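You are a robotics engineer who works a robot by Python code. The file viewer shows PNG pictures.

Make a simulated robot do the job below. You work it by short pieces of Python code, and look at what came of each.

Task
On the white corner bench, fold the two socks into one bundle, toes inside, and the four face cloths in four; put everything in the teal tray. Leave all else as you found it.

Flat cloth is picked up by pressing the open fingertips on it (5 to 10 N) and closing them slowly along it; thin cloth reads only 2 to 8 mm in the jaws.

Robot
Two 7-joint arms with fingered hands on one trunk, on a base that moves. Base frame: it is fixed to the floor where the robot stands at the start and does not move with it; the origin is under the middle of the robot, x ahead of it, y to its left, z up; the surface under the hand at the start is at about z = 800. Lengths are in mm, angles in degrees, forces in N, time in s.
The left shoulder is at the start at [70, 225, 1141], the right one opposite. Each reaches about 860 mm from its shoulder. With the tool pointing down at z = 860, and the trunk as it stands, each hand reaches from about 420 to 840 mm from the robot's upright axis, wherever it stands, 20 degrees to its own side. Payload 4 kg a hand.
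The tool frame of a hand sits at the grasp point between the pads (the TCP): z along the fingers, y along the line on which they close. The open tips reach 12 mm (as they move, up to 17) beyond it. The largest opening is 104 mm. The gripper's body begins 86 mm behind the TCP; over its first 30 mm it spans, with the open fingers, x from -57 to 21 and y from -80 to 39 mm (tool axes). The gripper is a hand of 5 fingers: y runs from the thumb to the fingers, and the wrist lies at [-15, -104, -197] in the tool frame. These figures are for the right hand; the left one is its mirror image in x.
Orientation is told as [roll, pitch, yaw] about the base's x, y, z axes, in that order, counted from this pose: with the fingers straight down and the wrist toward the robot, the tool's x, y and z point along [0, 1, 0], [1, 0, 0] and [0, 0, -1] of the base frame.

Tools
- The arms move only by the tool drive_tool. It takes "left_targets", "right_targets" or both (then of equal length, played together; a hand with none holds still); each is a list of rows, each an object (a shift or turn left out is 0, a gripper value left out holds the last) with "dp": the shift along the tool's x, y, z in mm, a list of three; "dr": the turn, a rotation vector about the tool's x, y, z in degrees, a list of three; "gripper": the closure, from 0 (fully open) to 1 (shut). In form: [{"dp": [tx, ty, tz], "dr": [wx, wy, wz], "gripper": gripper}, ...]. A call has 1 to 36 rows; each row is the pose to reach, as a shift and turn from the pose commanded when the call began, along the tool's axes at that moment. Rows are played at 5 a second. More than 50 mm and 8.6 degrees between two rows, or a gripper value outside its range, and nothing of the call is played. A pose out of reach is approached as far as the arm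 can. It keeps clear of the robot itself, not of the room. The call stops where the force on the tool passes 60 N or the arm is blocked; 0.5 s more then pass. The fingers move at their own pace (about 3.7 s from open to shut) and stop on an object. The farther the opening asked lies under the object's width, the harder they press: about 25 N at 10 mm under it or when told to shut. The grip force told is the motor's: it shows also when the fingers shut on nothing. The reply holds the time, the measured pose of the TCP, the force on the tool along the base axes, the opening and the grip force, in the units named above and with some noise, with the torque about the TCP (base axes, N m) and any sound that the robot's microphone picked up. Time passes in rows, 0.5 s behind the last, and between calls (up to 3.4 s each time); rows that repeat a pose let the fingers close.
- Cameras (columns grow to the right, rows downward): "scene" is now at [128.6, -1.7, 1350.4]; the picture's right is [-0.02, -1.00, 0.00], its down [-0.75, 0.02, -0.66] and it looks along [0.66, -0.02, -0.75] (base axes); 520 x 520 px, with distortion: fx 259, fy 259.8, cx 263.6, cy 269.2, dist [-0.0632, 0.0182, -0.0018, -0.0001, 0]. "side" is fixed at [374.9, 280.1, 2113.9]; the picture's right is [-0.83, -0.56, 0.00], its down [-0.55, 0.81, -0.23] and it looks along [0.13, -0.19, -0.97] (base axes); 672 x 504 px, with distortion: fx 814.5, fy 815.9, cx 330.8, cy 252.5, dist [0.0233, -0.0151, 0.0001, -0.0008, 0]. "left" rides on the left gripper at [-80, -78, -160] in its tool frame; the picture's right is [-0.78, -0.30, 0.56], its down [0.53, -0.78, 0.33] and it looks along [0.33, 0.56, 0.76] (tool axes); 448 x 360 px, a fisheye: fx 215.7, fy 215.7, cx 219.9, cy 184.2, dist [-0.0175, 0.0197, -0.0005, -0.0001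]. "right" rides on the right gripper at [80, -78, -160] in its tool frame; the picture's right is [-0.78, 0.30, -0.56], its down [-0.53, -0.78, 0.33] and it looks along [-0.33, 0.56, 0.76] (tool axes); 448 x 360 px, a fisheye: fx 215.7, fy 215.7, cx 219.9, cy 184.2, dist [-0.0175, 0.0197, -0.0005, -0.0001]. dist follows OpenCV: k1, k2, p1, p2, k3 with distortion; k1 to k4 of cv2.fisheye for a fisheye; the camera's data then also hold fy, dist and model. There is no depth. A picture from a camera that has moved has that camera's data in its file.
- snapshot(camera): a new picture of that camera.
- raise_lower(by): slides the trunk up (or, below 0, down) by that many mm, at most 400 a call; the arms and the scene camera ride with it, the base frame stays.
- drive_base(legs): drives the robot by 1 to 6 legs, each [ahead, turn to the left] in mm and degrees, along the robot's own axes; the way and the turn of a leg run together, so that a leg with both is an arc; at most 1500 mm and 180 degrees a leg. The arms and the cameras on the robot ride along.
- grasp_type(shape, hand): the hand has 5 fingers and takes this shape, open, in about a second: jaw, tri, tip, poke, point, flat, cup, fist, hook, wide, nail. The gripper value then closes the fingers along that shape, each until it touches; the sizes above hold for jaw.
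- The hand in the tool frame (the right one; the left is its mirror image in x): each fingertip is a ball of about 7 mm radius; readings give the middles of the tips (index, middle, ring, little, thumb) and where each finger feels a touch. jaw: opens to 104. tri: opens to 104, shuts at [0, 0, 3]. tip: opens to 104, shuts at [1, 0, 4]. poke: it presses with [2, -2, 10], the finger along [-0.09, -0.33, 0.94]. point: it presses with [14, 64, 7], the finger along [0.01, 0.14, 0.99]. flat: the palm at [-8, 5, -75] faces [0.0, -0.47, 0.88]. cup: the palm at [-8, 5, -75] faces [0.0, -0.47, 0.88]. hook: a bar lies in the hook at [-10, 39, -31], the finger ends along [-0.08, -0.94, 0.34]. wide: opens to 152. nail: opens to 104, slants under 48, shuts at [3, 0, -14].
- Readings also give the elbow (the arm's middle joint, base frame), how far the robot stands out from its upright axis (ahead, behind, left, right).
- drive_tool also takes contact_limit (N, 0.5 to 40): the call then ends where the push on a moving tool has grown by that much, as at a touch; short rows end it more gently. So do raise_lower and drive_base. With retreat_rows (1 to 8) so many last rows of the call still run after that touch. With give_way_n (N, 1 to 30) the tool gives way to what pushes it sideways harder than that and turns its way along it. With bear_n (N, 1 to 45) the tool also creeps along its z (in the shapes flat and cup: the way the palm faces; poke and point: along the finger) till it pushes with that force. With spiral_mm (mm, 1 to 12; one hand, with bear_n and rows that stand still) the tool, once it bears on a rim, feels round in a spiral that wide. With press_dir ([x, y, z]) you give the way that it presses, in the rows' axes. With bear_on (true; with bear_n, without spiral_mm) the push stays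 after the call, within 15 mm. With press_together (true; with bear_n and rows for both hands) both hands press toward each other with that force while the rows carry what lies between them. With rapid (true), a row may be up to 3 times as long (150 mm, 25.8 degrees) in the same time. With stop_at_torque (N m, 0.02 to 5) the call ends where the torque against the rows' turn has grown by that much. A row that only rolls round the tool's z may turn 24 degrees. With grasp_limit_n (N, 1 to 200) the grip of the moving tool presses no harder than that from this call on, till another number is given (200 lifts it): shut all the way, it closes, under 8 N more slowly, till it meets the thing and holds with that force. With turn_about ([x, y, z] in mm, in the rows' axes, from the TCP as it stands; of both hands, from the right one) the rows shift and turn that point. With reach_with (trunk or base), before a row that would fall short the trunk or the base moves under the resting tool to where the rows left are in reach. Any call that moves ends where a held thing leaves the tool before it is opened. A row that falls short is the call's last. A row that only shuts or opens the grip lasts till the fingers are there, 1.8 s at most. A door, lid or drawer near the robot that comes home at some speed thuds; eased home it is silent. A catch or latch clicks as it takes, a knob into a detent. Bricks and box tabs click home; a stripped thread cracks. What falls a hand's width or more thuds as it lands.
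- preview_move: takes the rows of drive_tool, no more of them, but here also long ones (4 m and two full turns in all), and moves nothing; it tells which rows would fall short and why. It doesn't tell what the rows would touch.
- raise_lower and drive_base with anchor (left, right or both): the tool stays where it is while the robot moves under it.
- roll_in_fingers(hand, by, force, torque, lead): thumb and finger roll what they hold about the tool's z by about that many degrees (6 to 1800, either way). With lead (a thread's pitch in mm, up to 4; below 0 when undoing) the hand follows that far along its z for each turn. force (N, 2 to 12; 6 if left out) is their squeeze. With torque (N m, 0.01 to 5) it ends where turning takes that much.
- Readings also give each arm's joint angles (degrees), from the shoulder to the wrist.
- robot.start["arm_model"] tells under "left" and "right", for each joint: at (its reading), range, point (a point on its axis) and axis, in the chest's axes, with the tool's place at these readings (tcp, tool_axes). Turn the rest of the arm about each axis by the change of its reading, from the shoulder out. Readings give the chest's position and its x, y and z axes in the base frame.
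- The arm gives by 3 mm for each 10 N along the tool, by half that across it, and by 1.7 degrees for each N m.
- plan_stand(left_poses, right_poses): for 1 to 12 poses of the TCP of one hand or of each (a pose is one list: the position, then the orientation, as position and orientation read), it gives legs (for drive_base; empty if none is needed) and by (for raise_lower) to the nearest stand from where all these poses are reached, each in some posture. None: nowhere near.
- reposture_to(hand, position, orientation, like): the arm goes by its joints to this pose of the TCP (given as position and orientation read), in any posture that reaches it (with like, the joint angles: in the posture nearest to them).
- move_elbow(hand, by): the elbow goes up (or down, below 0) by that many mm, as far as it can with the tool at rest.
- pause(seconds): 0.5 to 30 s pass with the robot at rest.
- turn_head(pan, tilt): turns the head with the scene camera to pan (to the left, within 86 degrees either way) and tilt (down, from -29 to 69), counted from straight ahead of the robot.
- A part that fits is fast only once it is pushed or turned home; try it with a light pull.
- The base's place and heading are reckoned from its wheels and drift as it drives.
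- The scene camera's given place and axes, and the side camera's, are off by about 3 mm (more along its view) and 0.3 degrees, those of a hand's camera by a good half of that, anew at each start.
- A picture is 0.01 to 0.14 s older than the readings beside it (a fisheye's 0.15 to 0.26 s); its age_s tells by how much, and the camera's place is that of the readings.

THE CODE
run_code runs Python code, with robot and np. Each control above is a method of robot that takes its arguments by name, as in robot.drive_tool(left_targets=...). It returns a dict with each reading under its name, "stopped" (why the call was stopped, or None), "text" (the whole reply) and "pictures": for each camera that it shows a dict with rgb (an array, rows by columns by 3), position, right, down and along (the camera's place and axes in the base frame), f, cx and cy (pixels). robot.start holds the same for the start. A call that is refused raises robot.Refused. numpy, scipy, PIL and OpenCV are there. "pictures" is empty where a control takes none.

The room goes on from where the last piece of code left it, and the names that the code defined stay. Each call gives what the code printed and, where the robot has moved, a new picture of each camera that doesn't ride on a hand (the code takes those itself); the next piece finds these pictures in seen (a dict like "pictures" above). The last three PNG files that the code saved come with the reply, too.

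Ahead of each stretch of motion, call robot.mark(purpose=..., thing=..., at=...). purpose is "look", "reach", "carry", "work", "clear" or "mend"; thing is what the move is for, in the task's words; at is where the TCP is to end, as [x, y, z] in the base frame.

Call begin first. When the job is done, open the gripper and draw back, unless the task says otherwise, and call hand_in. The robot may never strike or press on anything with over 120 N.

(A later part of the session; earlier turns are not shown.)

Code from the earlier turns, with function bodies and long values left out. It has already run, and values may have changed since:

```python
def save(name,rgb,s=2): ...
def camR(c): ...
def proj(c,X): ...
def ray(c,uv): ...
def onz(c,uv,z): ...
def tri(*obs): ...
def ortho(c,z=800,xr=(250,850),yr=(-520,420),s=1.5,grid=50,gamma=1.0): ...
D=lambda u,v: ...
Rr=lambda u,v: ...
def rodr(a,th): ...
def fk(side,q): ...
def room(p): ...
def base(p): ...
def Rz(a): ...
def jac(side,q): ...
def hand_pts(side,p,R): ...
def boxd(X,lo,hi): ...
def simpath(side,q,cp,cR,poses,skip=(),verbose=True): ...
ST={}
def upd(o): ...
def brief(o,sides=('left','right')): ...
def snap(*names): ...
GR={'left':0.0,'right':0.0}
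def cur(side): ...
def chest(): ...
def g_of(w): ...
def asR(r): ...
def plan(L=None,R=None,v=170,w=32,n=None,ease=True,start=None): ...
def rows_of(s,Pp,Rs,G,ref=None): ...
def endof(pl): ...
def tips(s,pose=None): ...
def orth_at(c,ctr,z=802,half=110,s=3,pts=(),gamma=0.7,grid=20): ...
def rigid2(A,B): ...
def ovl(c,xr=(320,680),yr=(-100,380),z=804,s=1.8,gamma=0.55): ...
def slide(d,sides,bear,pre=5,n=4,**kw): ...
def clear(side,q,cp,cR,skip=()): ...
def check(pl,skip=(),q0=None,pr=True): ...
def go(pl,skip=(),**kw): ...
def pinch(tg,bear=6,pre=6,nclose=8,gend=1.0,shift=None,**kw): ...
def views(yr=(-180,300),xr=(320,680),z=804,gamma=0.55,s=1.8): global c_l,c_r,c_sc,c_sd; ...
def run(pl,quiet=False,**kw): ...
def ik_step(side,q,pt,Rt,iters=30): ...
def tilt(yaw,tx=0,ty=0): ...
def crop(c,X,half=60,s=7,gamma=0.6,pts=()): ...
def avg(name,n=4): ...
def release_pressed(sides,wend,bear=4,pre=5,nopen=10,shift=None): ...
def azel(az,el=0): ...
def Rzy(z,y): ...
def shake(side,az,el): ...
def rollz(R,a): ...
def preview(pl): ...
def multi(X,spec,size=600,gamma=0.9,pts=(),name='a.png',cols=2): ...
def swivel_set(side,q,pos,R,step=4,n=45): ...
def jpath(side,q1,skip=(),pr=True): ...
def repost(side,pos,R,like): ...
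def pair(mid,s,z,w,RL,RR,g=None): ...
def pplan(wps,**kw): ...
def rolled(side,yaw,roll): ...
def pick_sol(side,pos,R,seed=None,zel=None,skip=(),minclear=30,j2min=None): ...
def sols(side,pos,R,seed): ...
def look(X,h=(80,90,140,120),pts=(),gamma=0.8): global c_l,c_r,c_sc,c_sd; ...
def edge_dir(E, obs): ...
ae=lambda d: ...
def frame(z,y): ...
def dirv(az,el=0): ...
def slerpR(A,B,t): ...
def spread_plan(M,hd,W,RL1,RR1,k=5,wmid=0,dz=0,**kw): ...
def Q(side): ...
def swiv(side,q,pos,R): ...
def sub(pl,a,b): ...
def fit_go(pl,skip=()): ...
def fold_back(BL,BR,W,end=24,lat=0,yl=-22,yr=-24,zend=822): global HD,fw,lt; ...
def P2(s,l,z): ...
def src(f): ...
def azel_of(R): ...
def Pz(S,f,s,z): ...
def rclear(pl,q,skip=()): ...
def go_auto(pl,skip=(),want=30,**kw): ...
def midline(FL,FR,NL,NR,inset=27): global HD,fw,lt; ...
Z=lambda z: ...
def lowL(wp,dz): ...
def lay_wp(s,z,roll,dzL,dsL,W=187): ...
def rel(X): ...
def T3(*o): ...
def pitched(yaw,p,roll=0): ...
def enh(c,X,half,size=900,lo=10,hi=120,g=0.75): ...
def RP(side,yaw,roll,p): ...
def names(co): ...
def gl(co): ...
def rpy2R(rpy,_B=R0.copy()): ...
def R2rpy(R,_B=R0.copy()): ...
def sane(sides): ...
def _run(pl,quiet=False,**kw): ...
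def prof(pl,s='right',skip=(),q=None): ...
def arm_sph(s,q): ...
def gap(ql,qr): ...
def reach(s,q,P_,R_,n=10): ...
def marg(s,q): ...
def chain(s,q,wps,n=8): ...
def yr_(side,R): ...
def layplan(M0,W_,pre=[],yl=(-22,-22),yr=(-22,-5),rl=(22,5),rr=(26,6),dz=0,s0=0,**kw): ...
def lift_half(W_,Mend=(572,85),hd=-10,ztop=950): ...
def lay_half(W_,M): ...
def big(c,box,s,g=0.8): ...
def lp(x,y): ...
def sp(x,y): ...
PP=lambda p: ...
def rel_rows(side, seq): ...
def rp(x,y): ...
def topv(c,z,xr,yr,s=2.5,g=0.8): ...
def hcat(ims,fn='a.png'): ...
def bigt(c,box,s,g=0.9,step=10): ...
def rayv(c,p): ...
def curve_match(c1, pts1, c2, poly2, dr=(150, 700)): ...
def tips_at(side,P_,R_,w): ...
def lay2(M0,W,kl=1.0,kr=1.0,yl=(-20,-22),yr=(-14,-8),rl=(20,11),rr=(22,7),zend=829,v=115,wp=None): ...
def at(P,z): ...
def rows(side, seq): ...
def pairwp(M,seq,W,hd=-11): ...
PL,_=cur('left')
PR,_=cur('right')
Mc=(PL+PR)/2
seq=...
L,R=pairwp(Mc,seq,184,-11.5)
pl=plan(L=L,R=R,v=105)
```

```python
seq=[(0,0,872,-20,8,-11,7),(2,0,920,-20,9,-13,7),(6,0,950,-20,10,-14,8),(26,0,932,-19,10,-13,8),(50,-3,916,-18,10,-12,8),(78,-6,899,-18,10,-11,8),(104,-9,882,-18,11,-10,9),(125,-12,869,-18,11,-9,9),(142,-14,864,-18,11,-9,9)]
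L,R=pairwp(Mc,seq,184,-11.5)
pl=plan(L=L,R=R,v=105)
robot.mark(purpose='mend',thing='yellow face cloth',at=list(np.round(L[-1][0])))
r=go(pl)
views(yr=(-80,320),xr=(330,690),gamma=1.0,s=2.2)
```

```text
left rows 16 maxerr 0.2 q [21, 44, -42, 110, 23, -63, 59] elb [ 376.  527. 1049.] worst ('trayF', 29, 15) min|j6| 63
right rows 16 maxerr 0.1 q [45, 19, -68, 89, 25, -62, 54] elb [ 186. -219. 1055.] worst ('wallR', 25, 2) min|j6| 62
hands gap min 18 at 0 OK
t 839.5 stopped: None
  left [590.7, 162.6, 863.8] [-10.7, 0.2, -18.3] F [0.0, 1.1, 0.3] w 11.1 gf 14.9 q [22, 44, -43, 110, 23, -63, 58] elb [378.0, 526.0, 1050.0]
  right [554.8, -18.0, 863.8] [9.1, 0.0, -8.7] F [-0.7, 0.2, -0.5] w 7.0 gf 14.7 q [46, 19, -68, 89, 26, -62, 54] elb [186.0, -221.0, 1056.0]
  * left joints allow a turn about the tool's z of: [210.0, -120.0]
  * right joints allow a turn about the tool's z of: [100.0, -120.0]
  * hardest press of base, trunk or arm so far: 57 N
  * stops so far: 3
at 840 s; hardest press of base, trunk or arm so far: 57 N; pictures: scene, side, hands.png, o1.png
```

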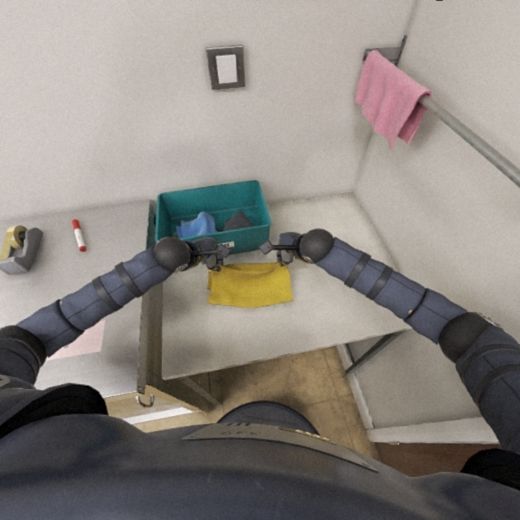

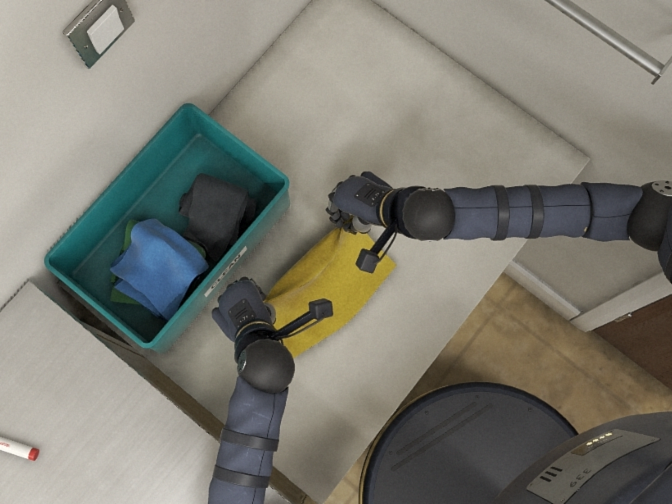

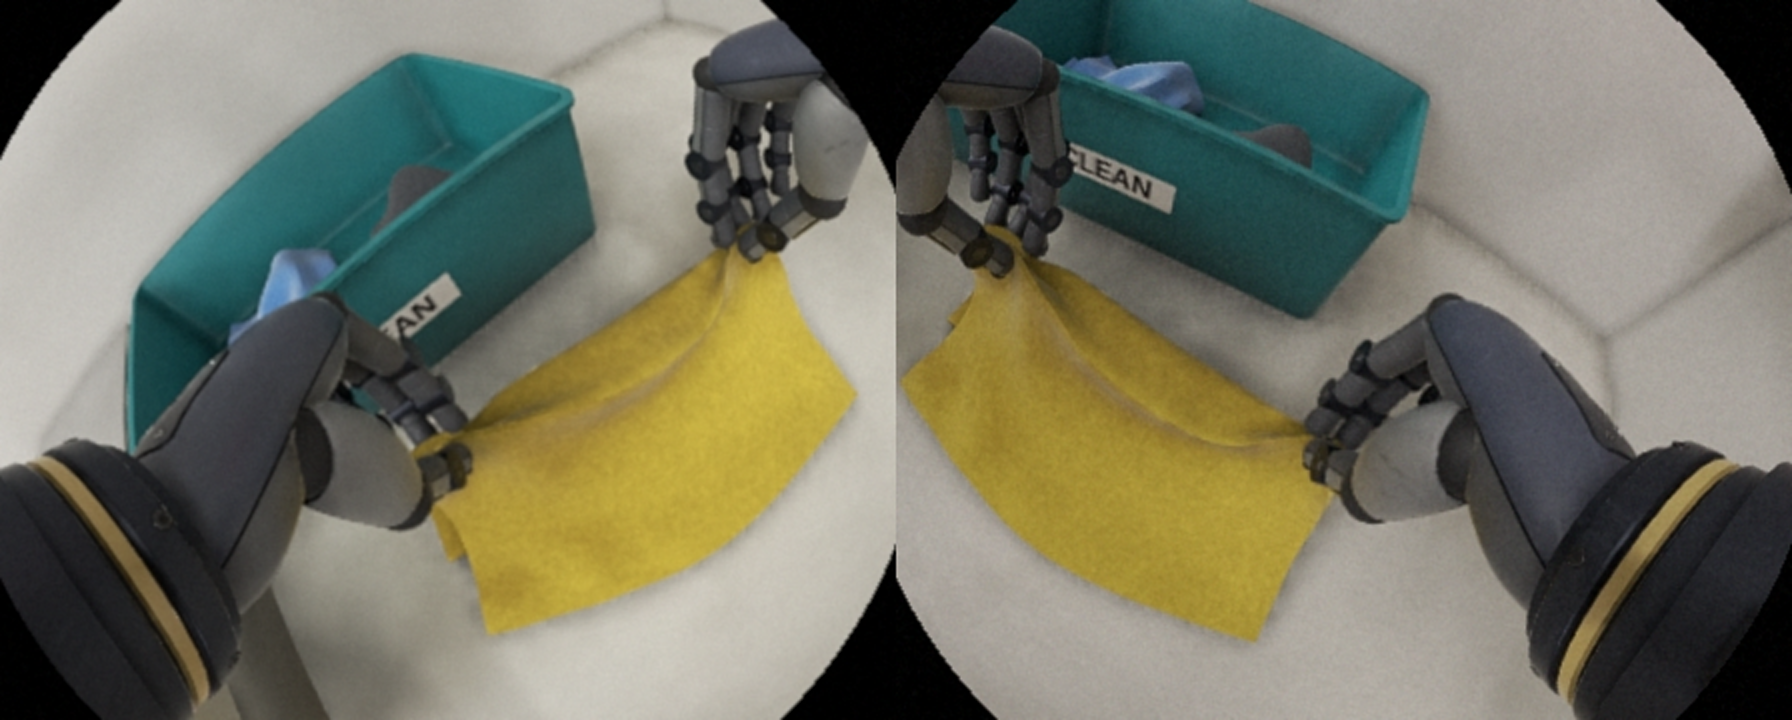

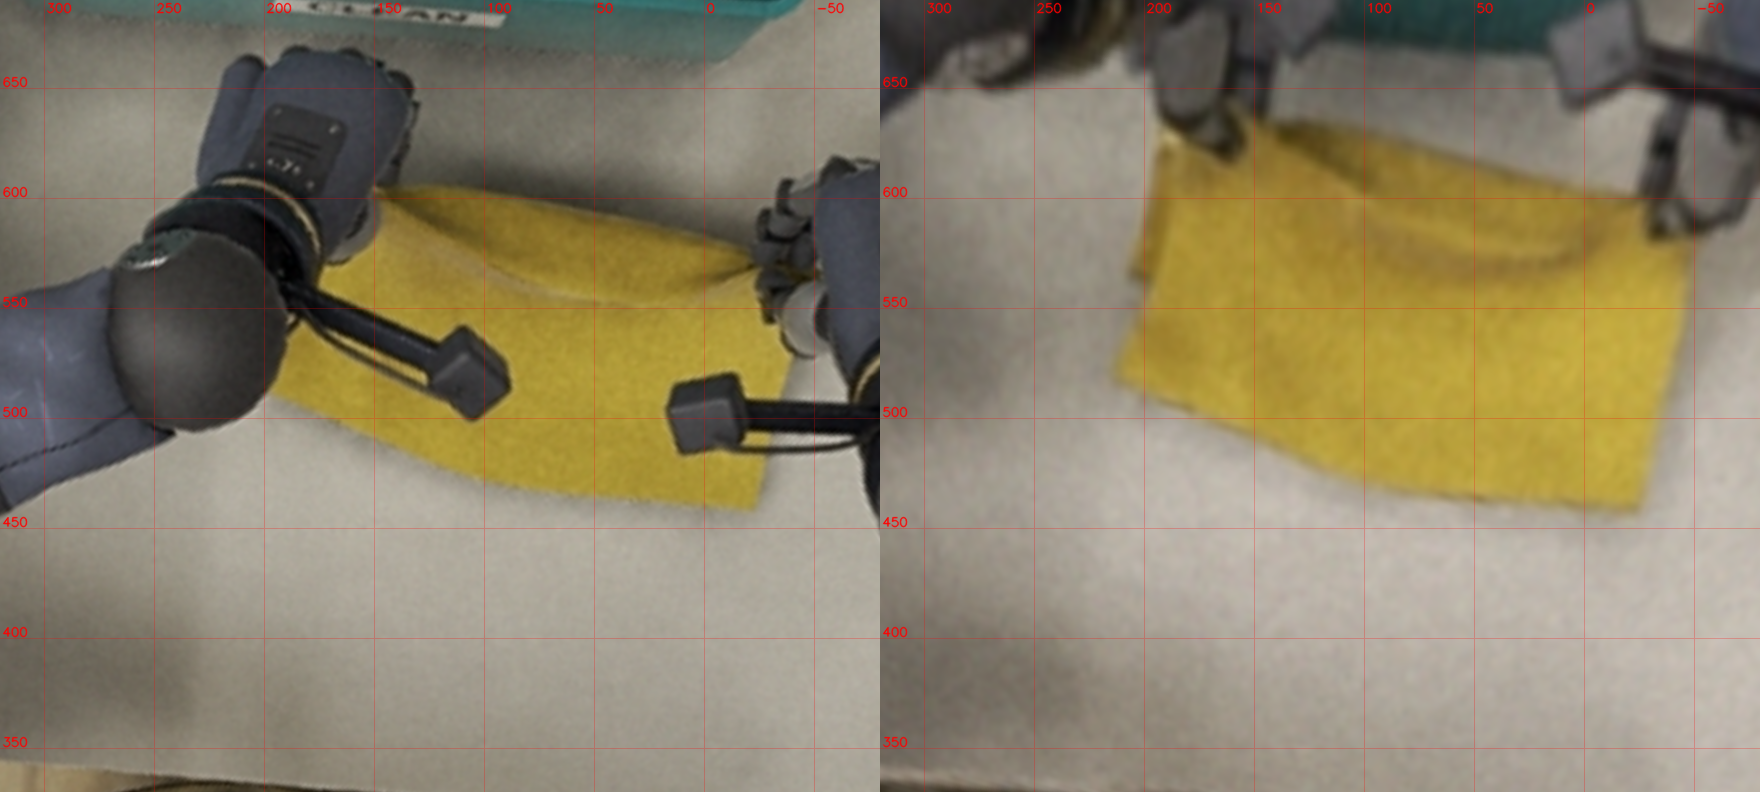

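```python
seq=[(147,-12,905,-18,12,-9,11),(150,-6,952,-17,14,-9,13)]
L,R=pairwp(Mc,seq,184,-11.5)
pl=plan(L=L,R=R,v=105)
robot.mark(purpose='work',thing='yellow face cloth',at=list(np.round(L[-1][0])))
r=go(pl)
c_sc=avg('scene',5); c_sd=avg('side',5); c_r=avg('right',5); c_l=avg('left',5)
hcat([bigt(c_sc,(180,205,305,300),7),bigt(c_sd,(220,170,380,350),4)],'a.png')
hcat([bigt(c_l,(170,100,420,320),3.6),bigt(c_r,(0,100,250,320),3.6)],'o1.png')
```

```text
left rows 6 maxerr 0.1 q [27, 49, -37, 117, 34, -71, 59] elb [ 399.  539. 1080.] worst ('trayF', 25, 1) min|j6| 64
right rows 6 maxerr 0.1 q [51, 20, -63, 96, 34, -70, 54] elb [ 204. -233. 1083.] worst ('wallR', 37, 4) min|j6| 62
hands gap min 40 at 0 OK
t 841.2 stopped: None
  left [599.4, 169.8, 951.6] [-14.3, -0.2, -16.9] F [1.7, 2.3, 0.3] w 11.1 gf 14.8 q [26, 49, -37, 118, 34, -71, 59] elb [396.0, 540.0, 1078.0]
  right [562.7, -10.7, 952.1] [12.8, -0.1, -9.4] F [0.9, 0.5, -0.8] w 7.0 gf 14.8 q [51, 20, -63, 96, 33, -70, 55] elb [204.0, -233.0, 1082.0]
  * left joints allow a turn about the tool's z of: [210.0, -110.0]
  * right joints allow a turn about the tool's z of: [140.0, -130.0]
  * hardest press of base, trunk or arm so far: 57 N
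  * stops so far: 3
at 842 s; hardest press of base, trunk or arm so far: 57 N; pictures: scene, side, a.png, o1.png
```

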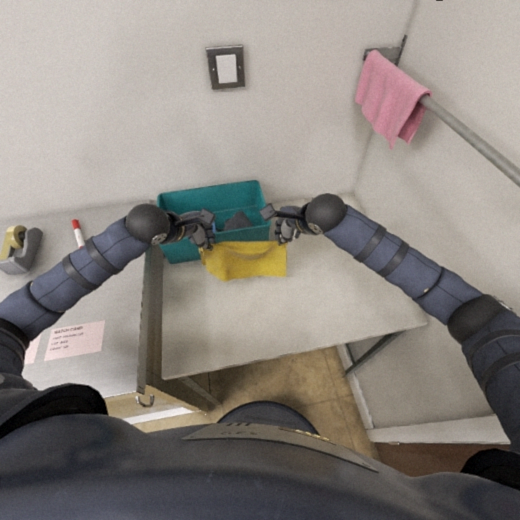

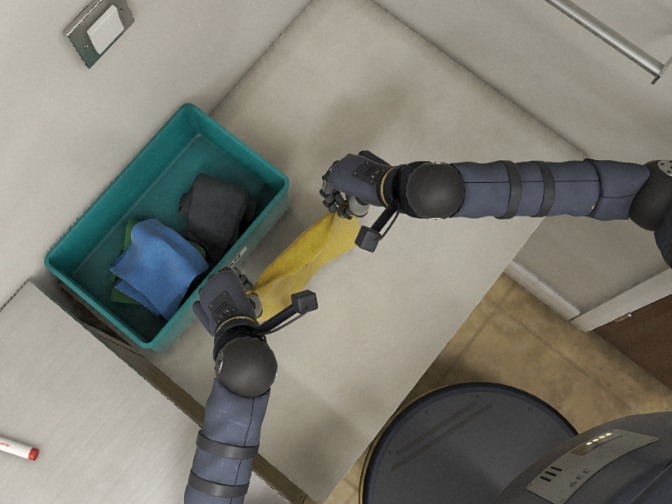

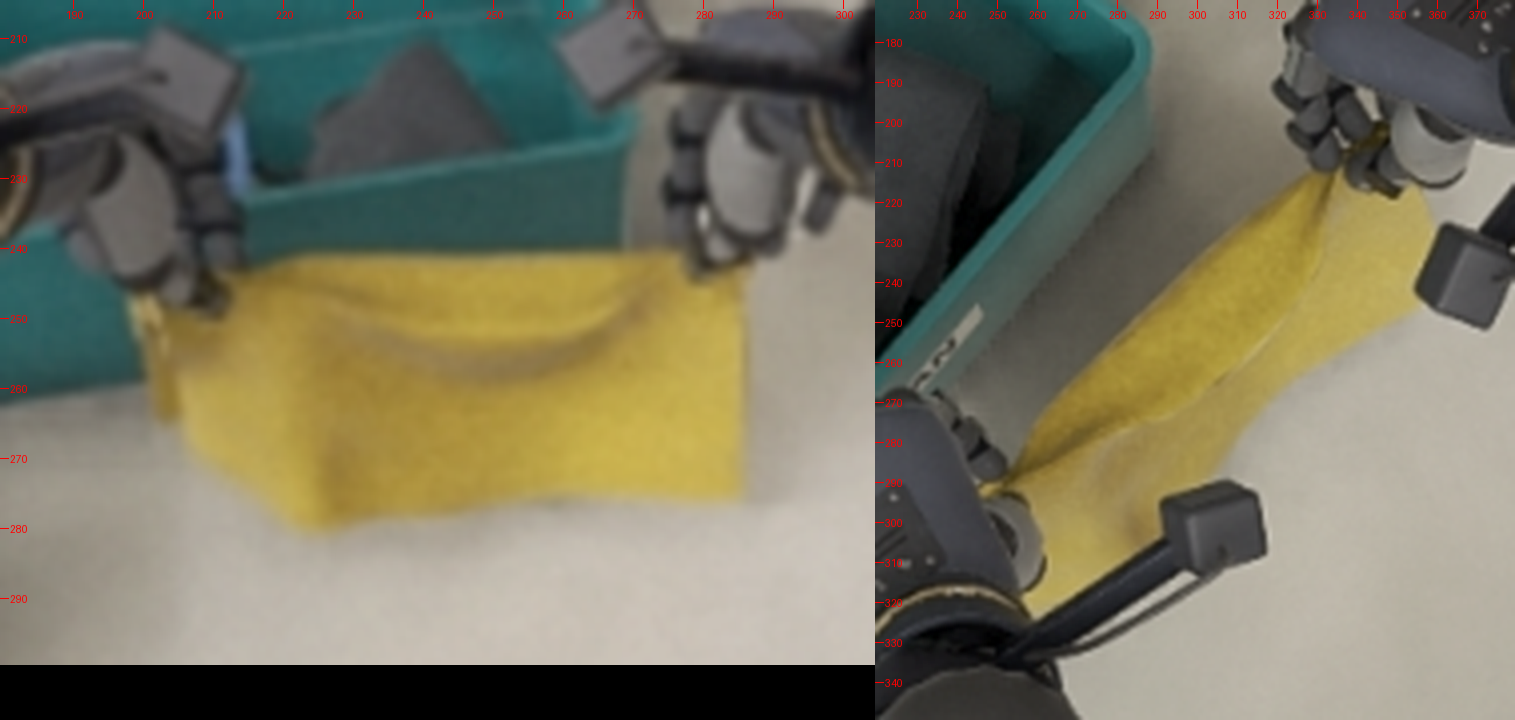

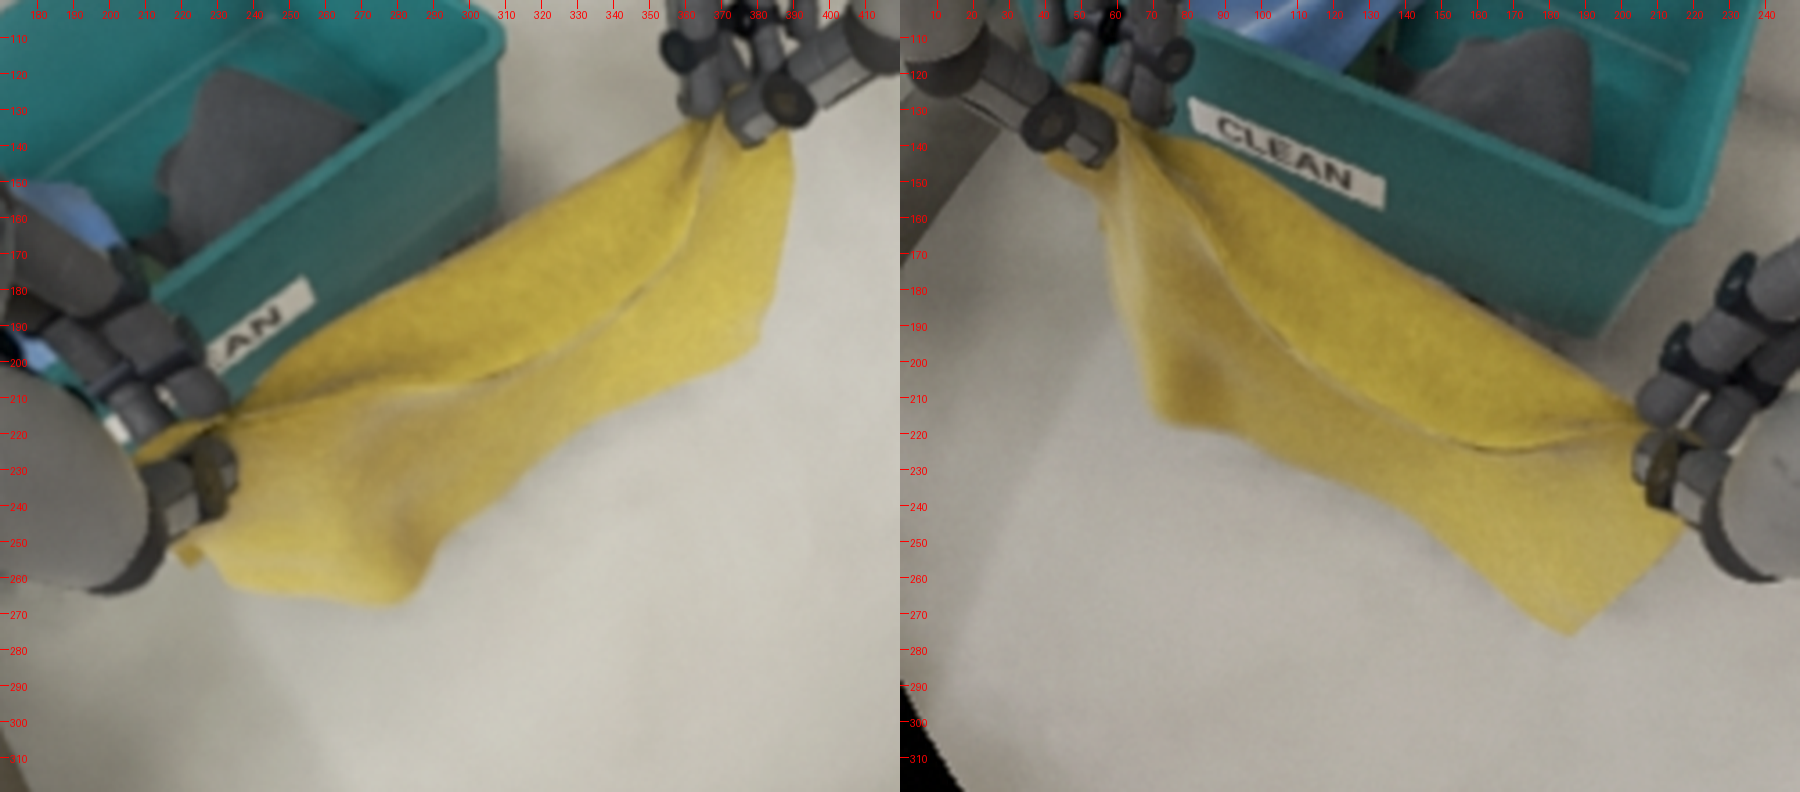

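```python
for nm,obs in [('A?',[(c_sc,(206,268.5)),(c_l,(234,262))]),('bend',[(c_sc,(224,280.5)),(c_l,(278,267.5)),(c_r,(73,218))]),('D',[(c_sc,(202,265)),(c_l,(222,257.5))]),('B',[(c_sc,(285.5,275.8)),(c_r,(185,276))])]:
    X,e=tri(*obs); print(nm,np.round(X),np.round(e,1),np.round(proj(c_r,X)))
hcat([bigt(c_sc,(190,238,240,290),14,0.9),bigt(c_l,(205,225,295,280),9,0.9)],'a.png')
hcat([bigt(c_r,(30,120,110,230),8,0.9)],'o1.png')
```

```text
A? [592. 194. 866.] [0.5 1.1] [ 54. 172.]
bend [554. 154. 836.] [1.2 3.8 3.7] [ 72. 214.]
D [606. 203. 868.] [0.4 0.9] [ 54. 161.]
B [521. -20. 841.] [0.8 1.9] [187. 277.]
at 842 s; hardest press of base, trunk or arm so far: 57 N; pictures: a.png, o1.png
```

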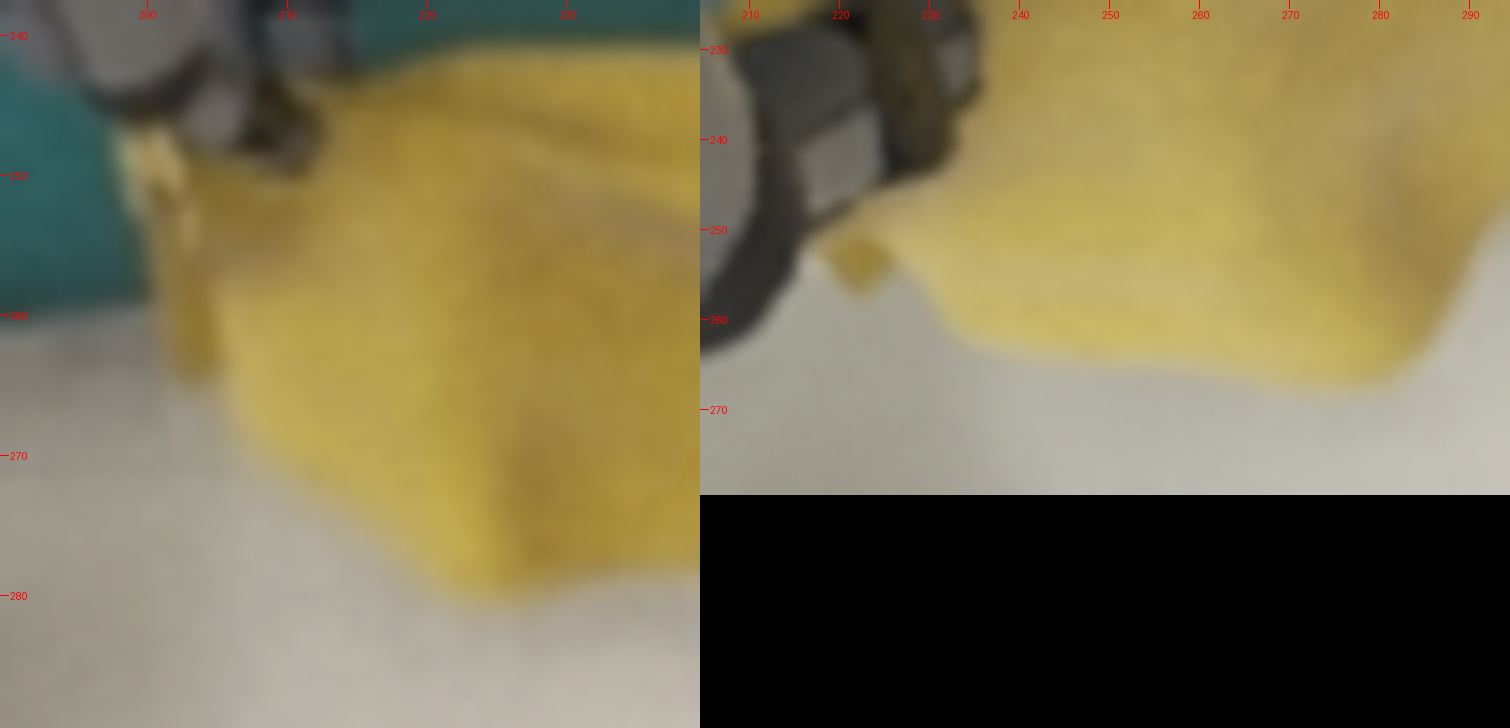

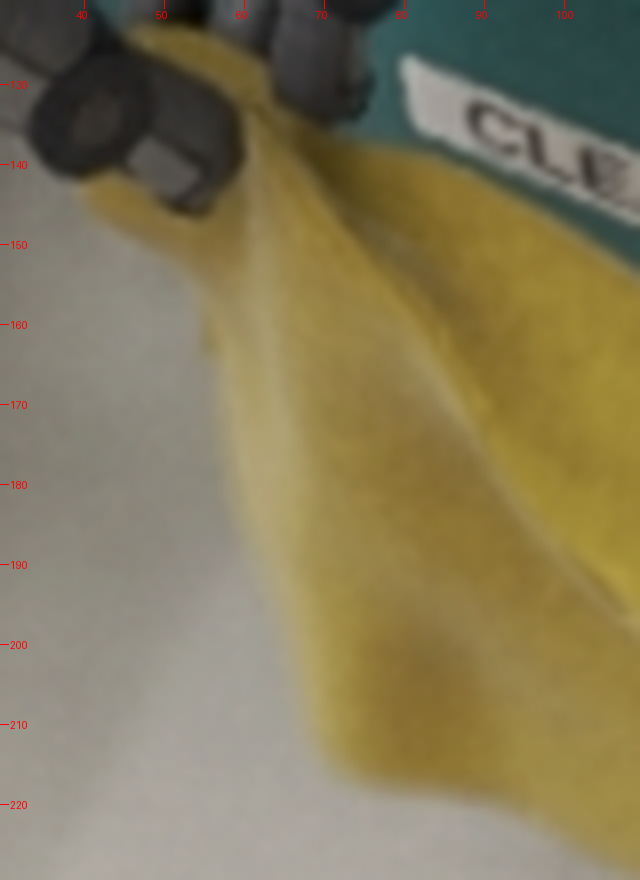

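```python
seq=[(143,-5,934,-17,13,-9,13),(118,-2,917,-18,12,-9,11),(82,0,894,-19,10,-9,9),(48,2,863,-20,8,-9,7),(22,3,838,-21,7,-8,6),(4,4,826,-21,7,-8,6)]
L,R=pairwp(Mc,seq,185,-11.5)
pl=plan(L=L,R=R,v=90)
robot.mark(purpose='work',thing='yellow face cloth',at=list(np.round(L[-1][0])))
r=go(pl)
views(yr=(-80,320),xr=(330,690),gamma=1.0,s=2.2)
```

```text
left rows 13 maxerr 0.2 q [2, 51, -46, 127, 3, -64, 70] elb [ 312.  585. 1054.] worst ('trayF', 43, 1) min|j6| 64
right rows 13 maxerr 0.2 q [33, 26, -76, 111, 8, -71, 67] elb [ 113. -231. 1020.] worst ('wallR', 31, 12) min|j6| 68
hands gap min 23 at 10 OK
t 845.4 stopped: None
  left [459.1, 208.3, 826.8] [-7.0, 0.1, -20.8] F [1.1, 0.7, -0.2] w 11.1 gf 15.1 q [2, 51, -46, 127, 3, -64, 70] elb [312.0, 584.0, 1054.0]
  right [421.8, 27.5, 826.5] [6.3, 0.2, -8.0] F [1.8, 0.4, 3.2] w 7.0 gf 14.4 q [32, 26, -75, 111, 8, -71, 66] elb [110.0, -229.0, 1018.0]
  * left joints allow a turn about the tool's z of: [50.0, -90.0]
  * right joints allow a turn about the tool's z of: [70.0, -60.0]
  * hardest press of base, trunk or arm so far: 57 N
  * stops so far: 3
at 845 s; hardest press of base, trunk or arm so far: 57 N; pictures: scene, side, hands.png, o1.png
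```

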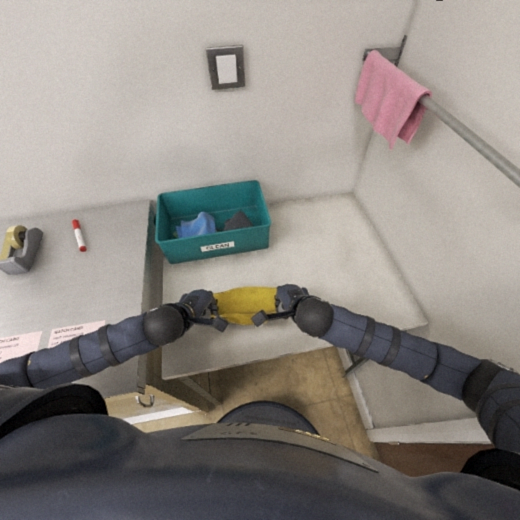

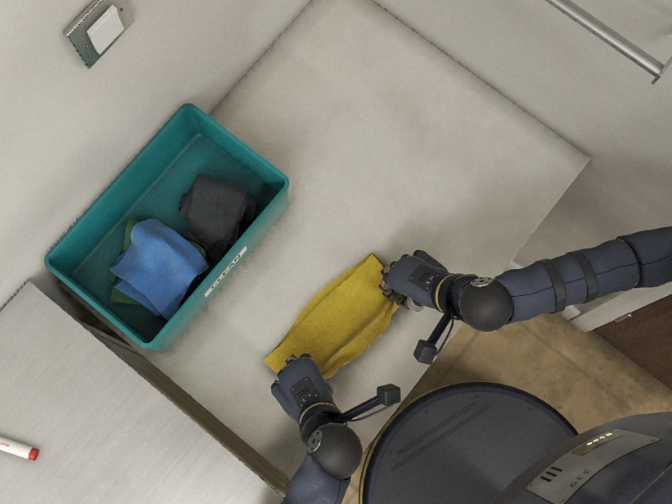

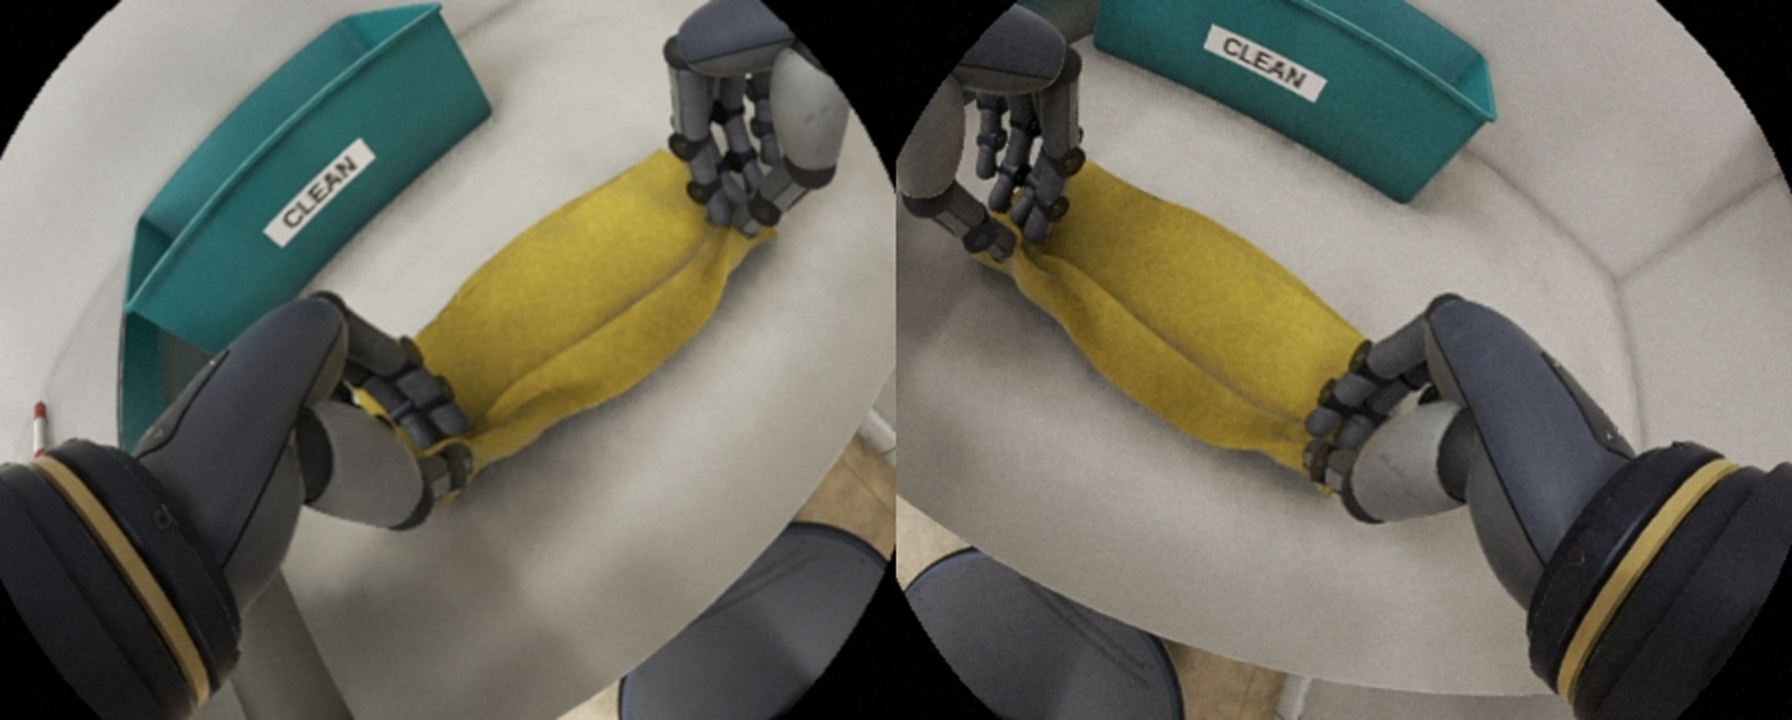

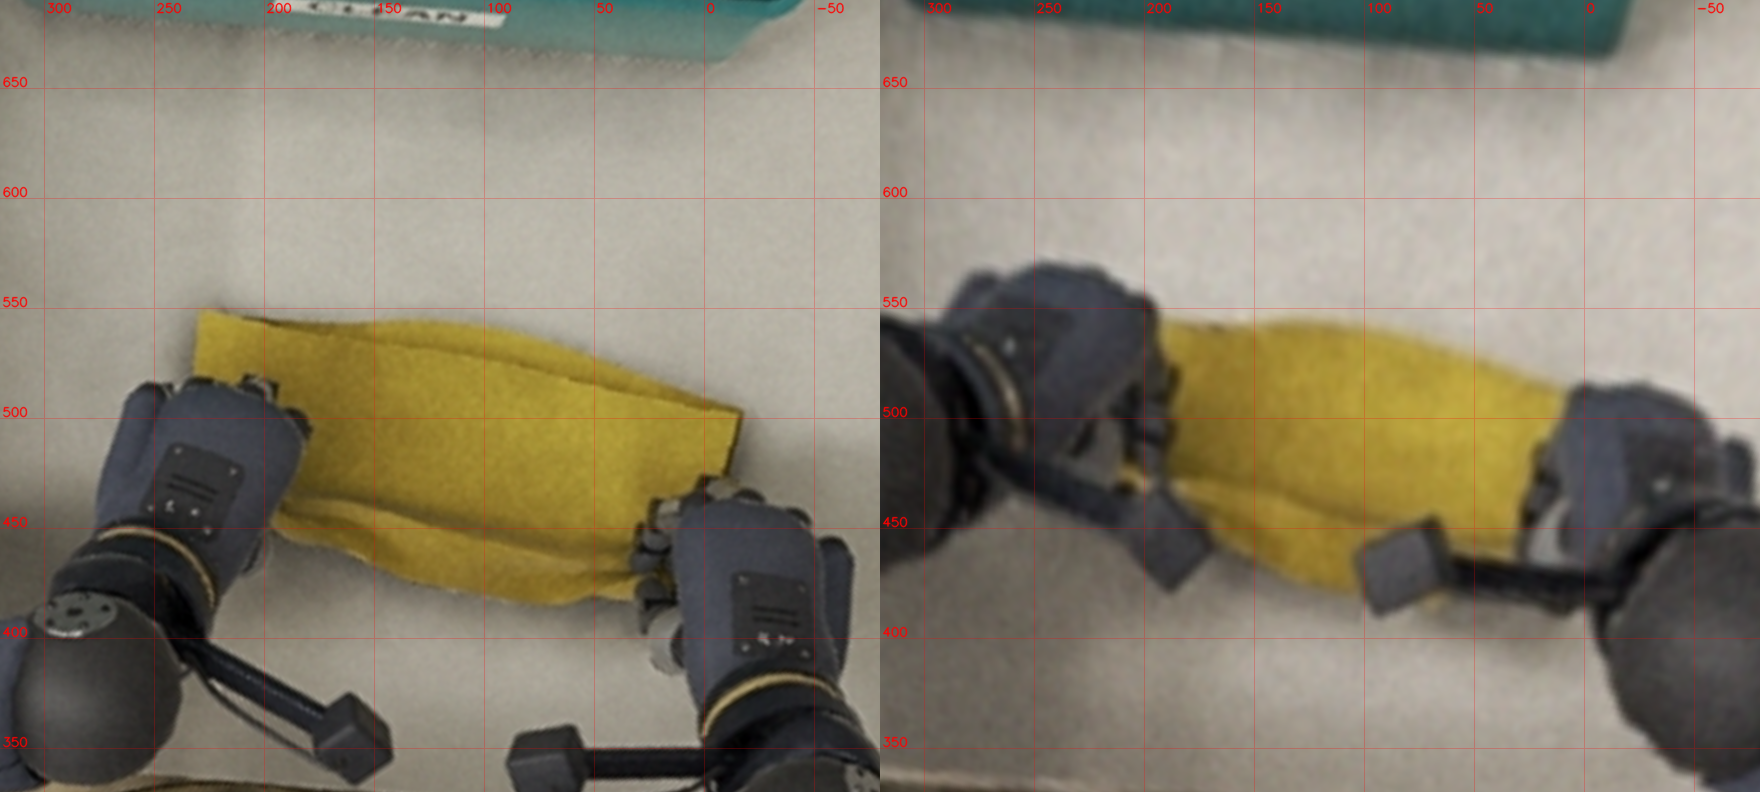

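```python
print(cur('left')[0],cur('right')[0],GR,ST['left_grip_width'],ST['right_grip_width'])
c_sd=avg('side',8); c_r=avg('right',6)
hcat([bigt(c_sd,(255,320,310,385),13,1.0),bigt(c_r,(70,60,150,125),11,1.0)],'a.png')
```

```text
[459.1 208.3 826.8] [421.8  27.5 826.5] {'left': 1.0, 'right': 1.0} 11.1 7.0
at 845 s; hardest press of base, trunk or arm so far: 57 N; pictures: a.png
```

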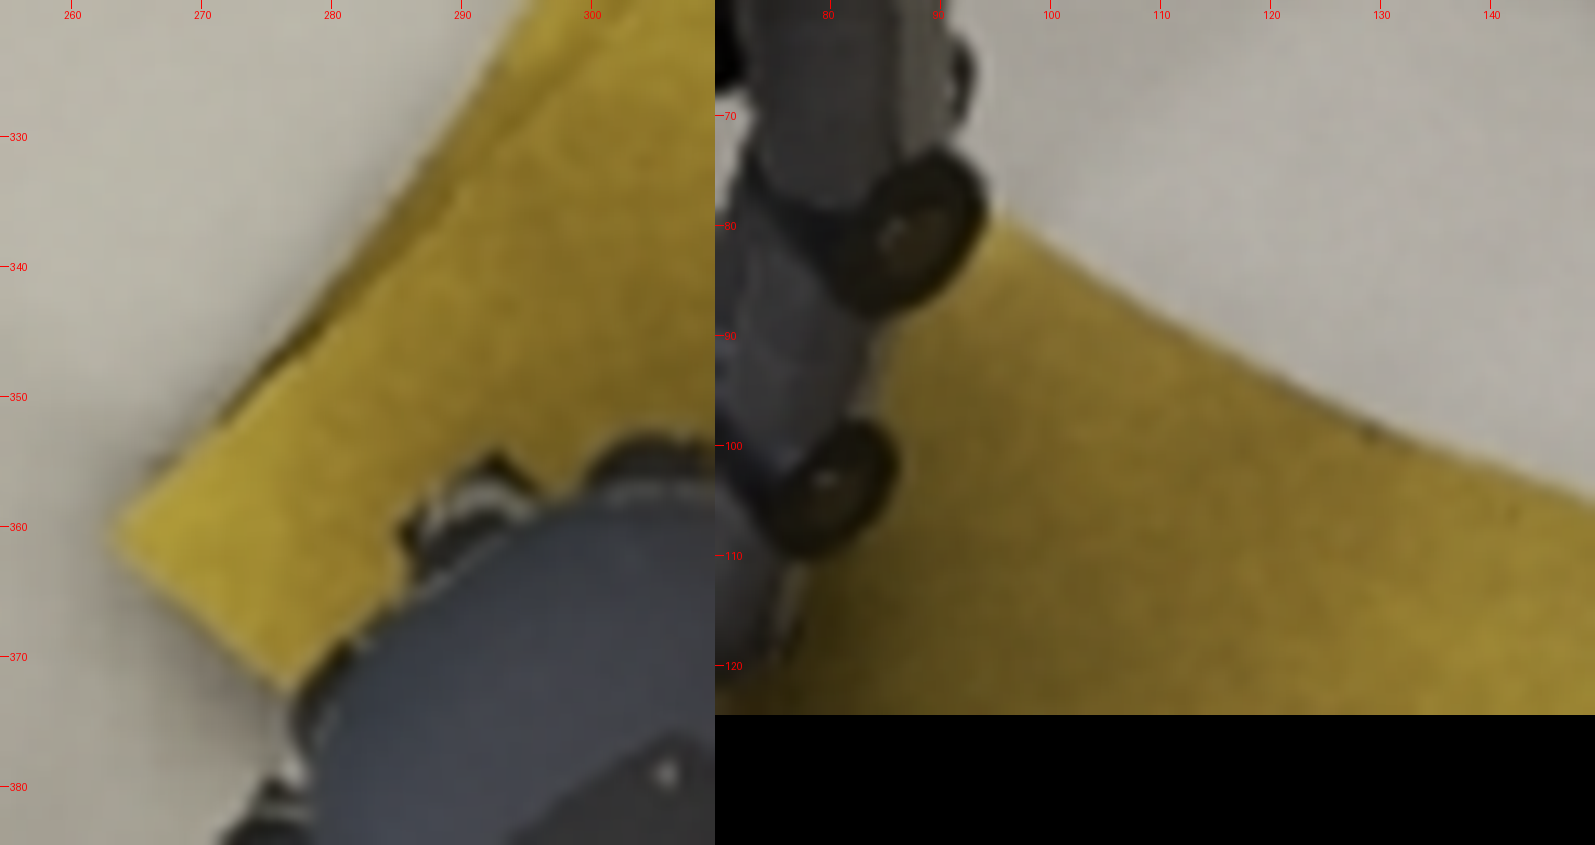

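```python
HD=-11.5; fw=np.array([np.cos(np.radians(HD)),np.sin(np.radians(HD)),0]); lt=np.array([-fw[1],fw[0],0])
PL,RL_=cur('left'); PR,RR_=cur('right')
pl={'left':rows('left',[(3,at(PL-fw*8,826),RL_,g_of(21)),(7,at(PL-fw*28,827),RL_,g_of(42)),(8,at(PL-fw*31,842),RL_,g_of(47)),(10,at(PL-fw*30,880),rolled('left',-30,7),g_of(58))]),
    'right':rows('right',[(3,at(PR-fw*8,826),RR_,g_of(19)),(7,at(PR-fw*28,827),RR_,g_of(40)),(8,at(PR-fw*31,842),RR_,g_of(42)),(10,at(PR-fw*26-lt*15,882),rolled('right',-14,7),g_of(42))])}
robot.mark(purpose='clear',thing='yellow face cloth',at=list(np.round(at(PL-fw*30,880))))
r=go(pl)
views(yr=(-80,320),xr=(330,630),gamma=1.0,s=2.2)
```

```text
left rows 10 maxerr 0.1 q [3, 59, -46, 138, 10, -65, 65] elb [ 325.  609. 1090.] worst ('counter', 67, 0) min|j6| 65
right rows 10 maxerr 0.0 q [31, 29, -72, 123, 8, -83, 70] elb [ 100. -240. 1022.] worst ('wallR', 21, 9) min|j6| 71
hands gap min 23 at 3 OK
t 847.9 stopped: None
  left [429.6, 214.7, 879.9] [-6.8, 0.0, -30.3] F [0.2, 1.2, -1.2] w 57.4 gf 0.0 q [3, 59, -46, 138, 10, -65, 65] elb [327.0, 609.0, 1092.0]
  right [392.9, 17.1, 882.0] [7.0, 0.1, -13.8] F [0.5, -0.6, -0.5] w 40.3 gf 0.3 q [32, 29, -72, 123, 8, -83, 71] elb [102.0, -243.0, 1025.0]
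  * left joints allow a turn about the tool's z of: [290.0, -80.0]
  * right joints allow a turn about the tool's z of: [40.0, -250.0]
  * hardest press of base, trunk or arm so far: 57 N
  * stops so far: 3
at 848 s; hardest press of base, trunk or arm so far: 57 N; pictures: scene, side, hands.png, o1.png
```

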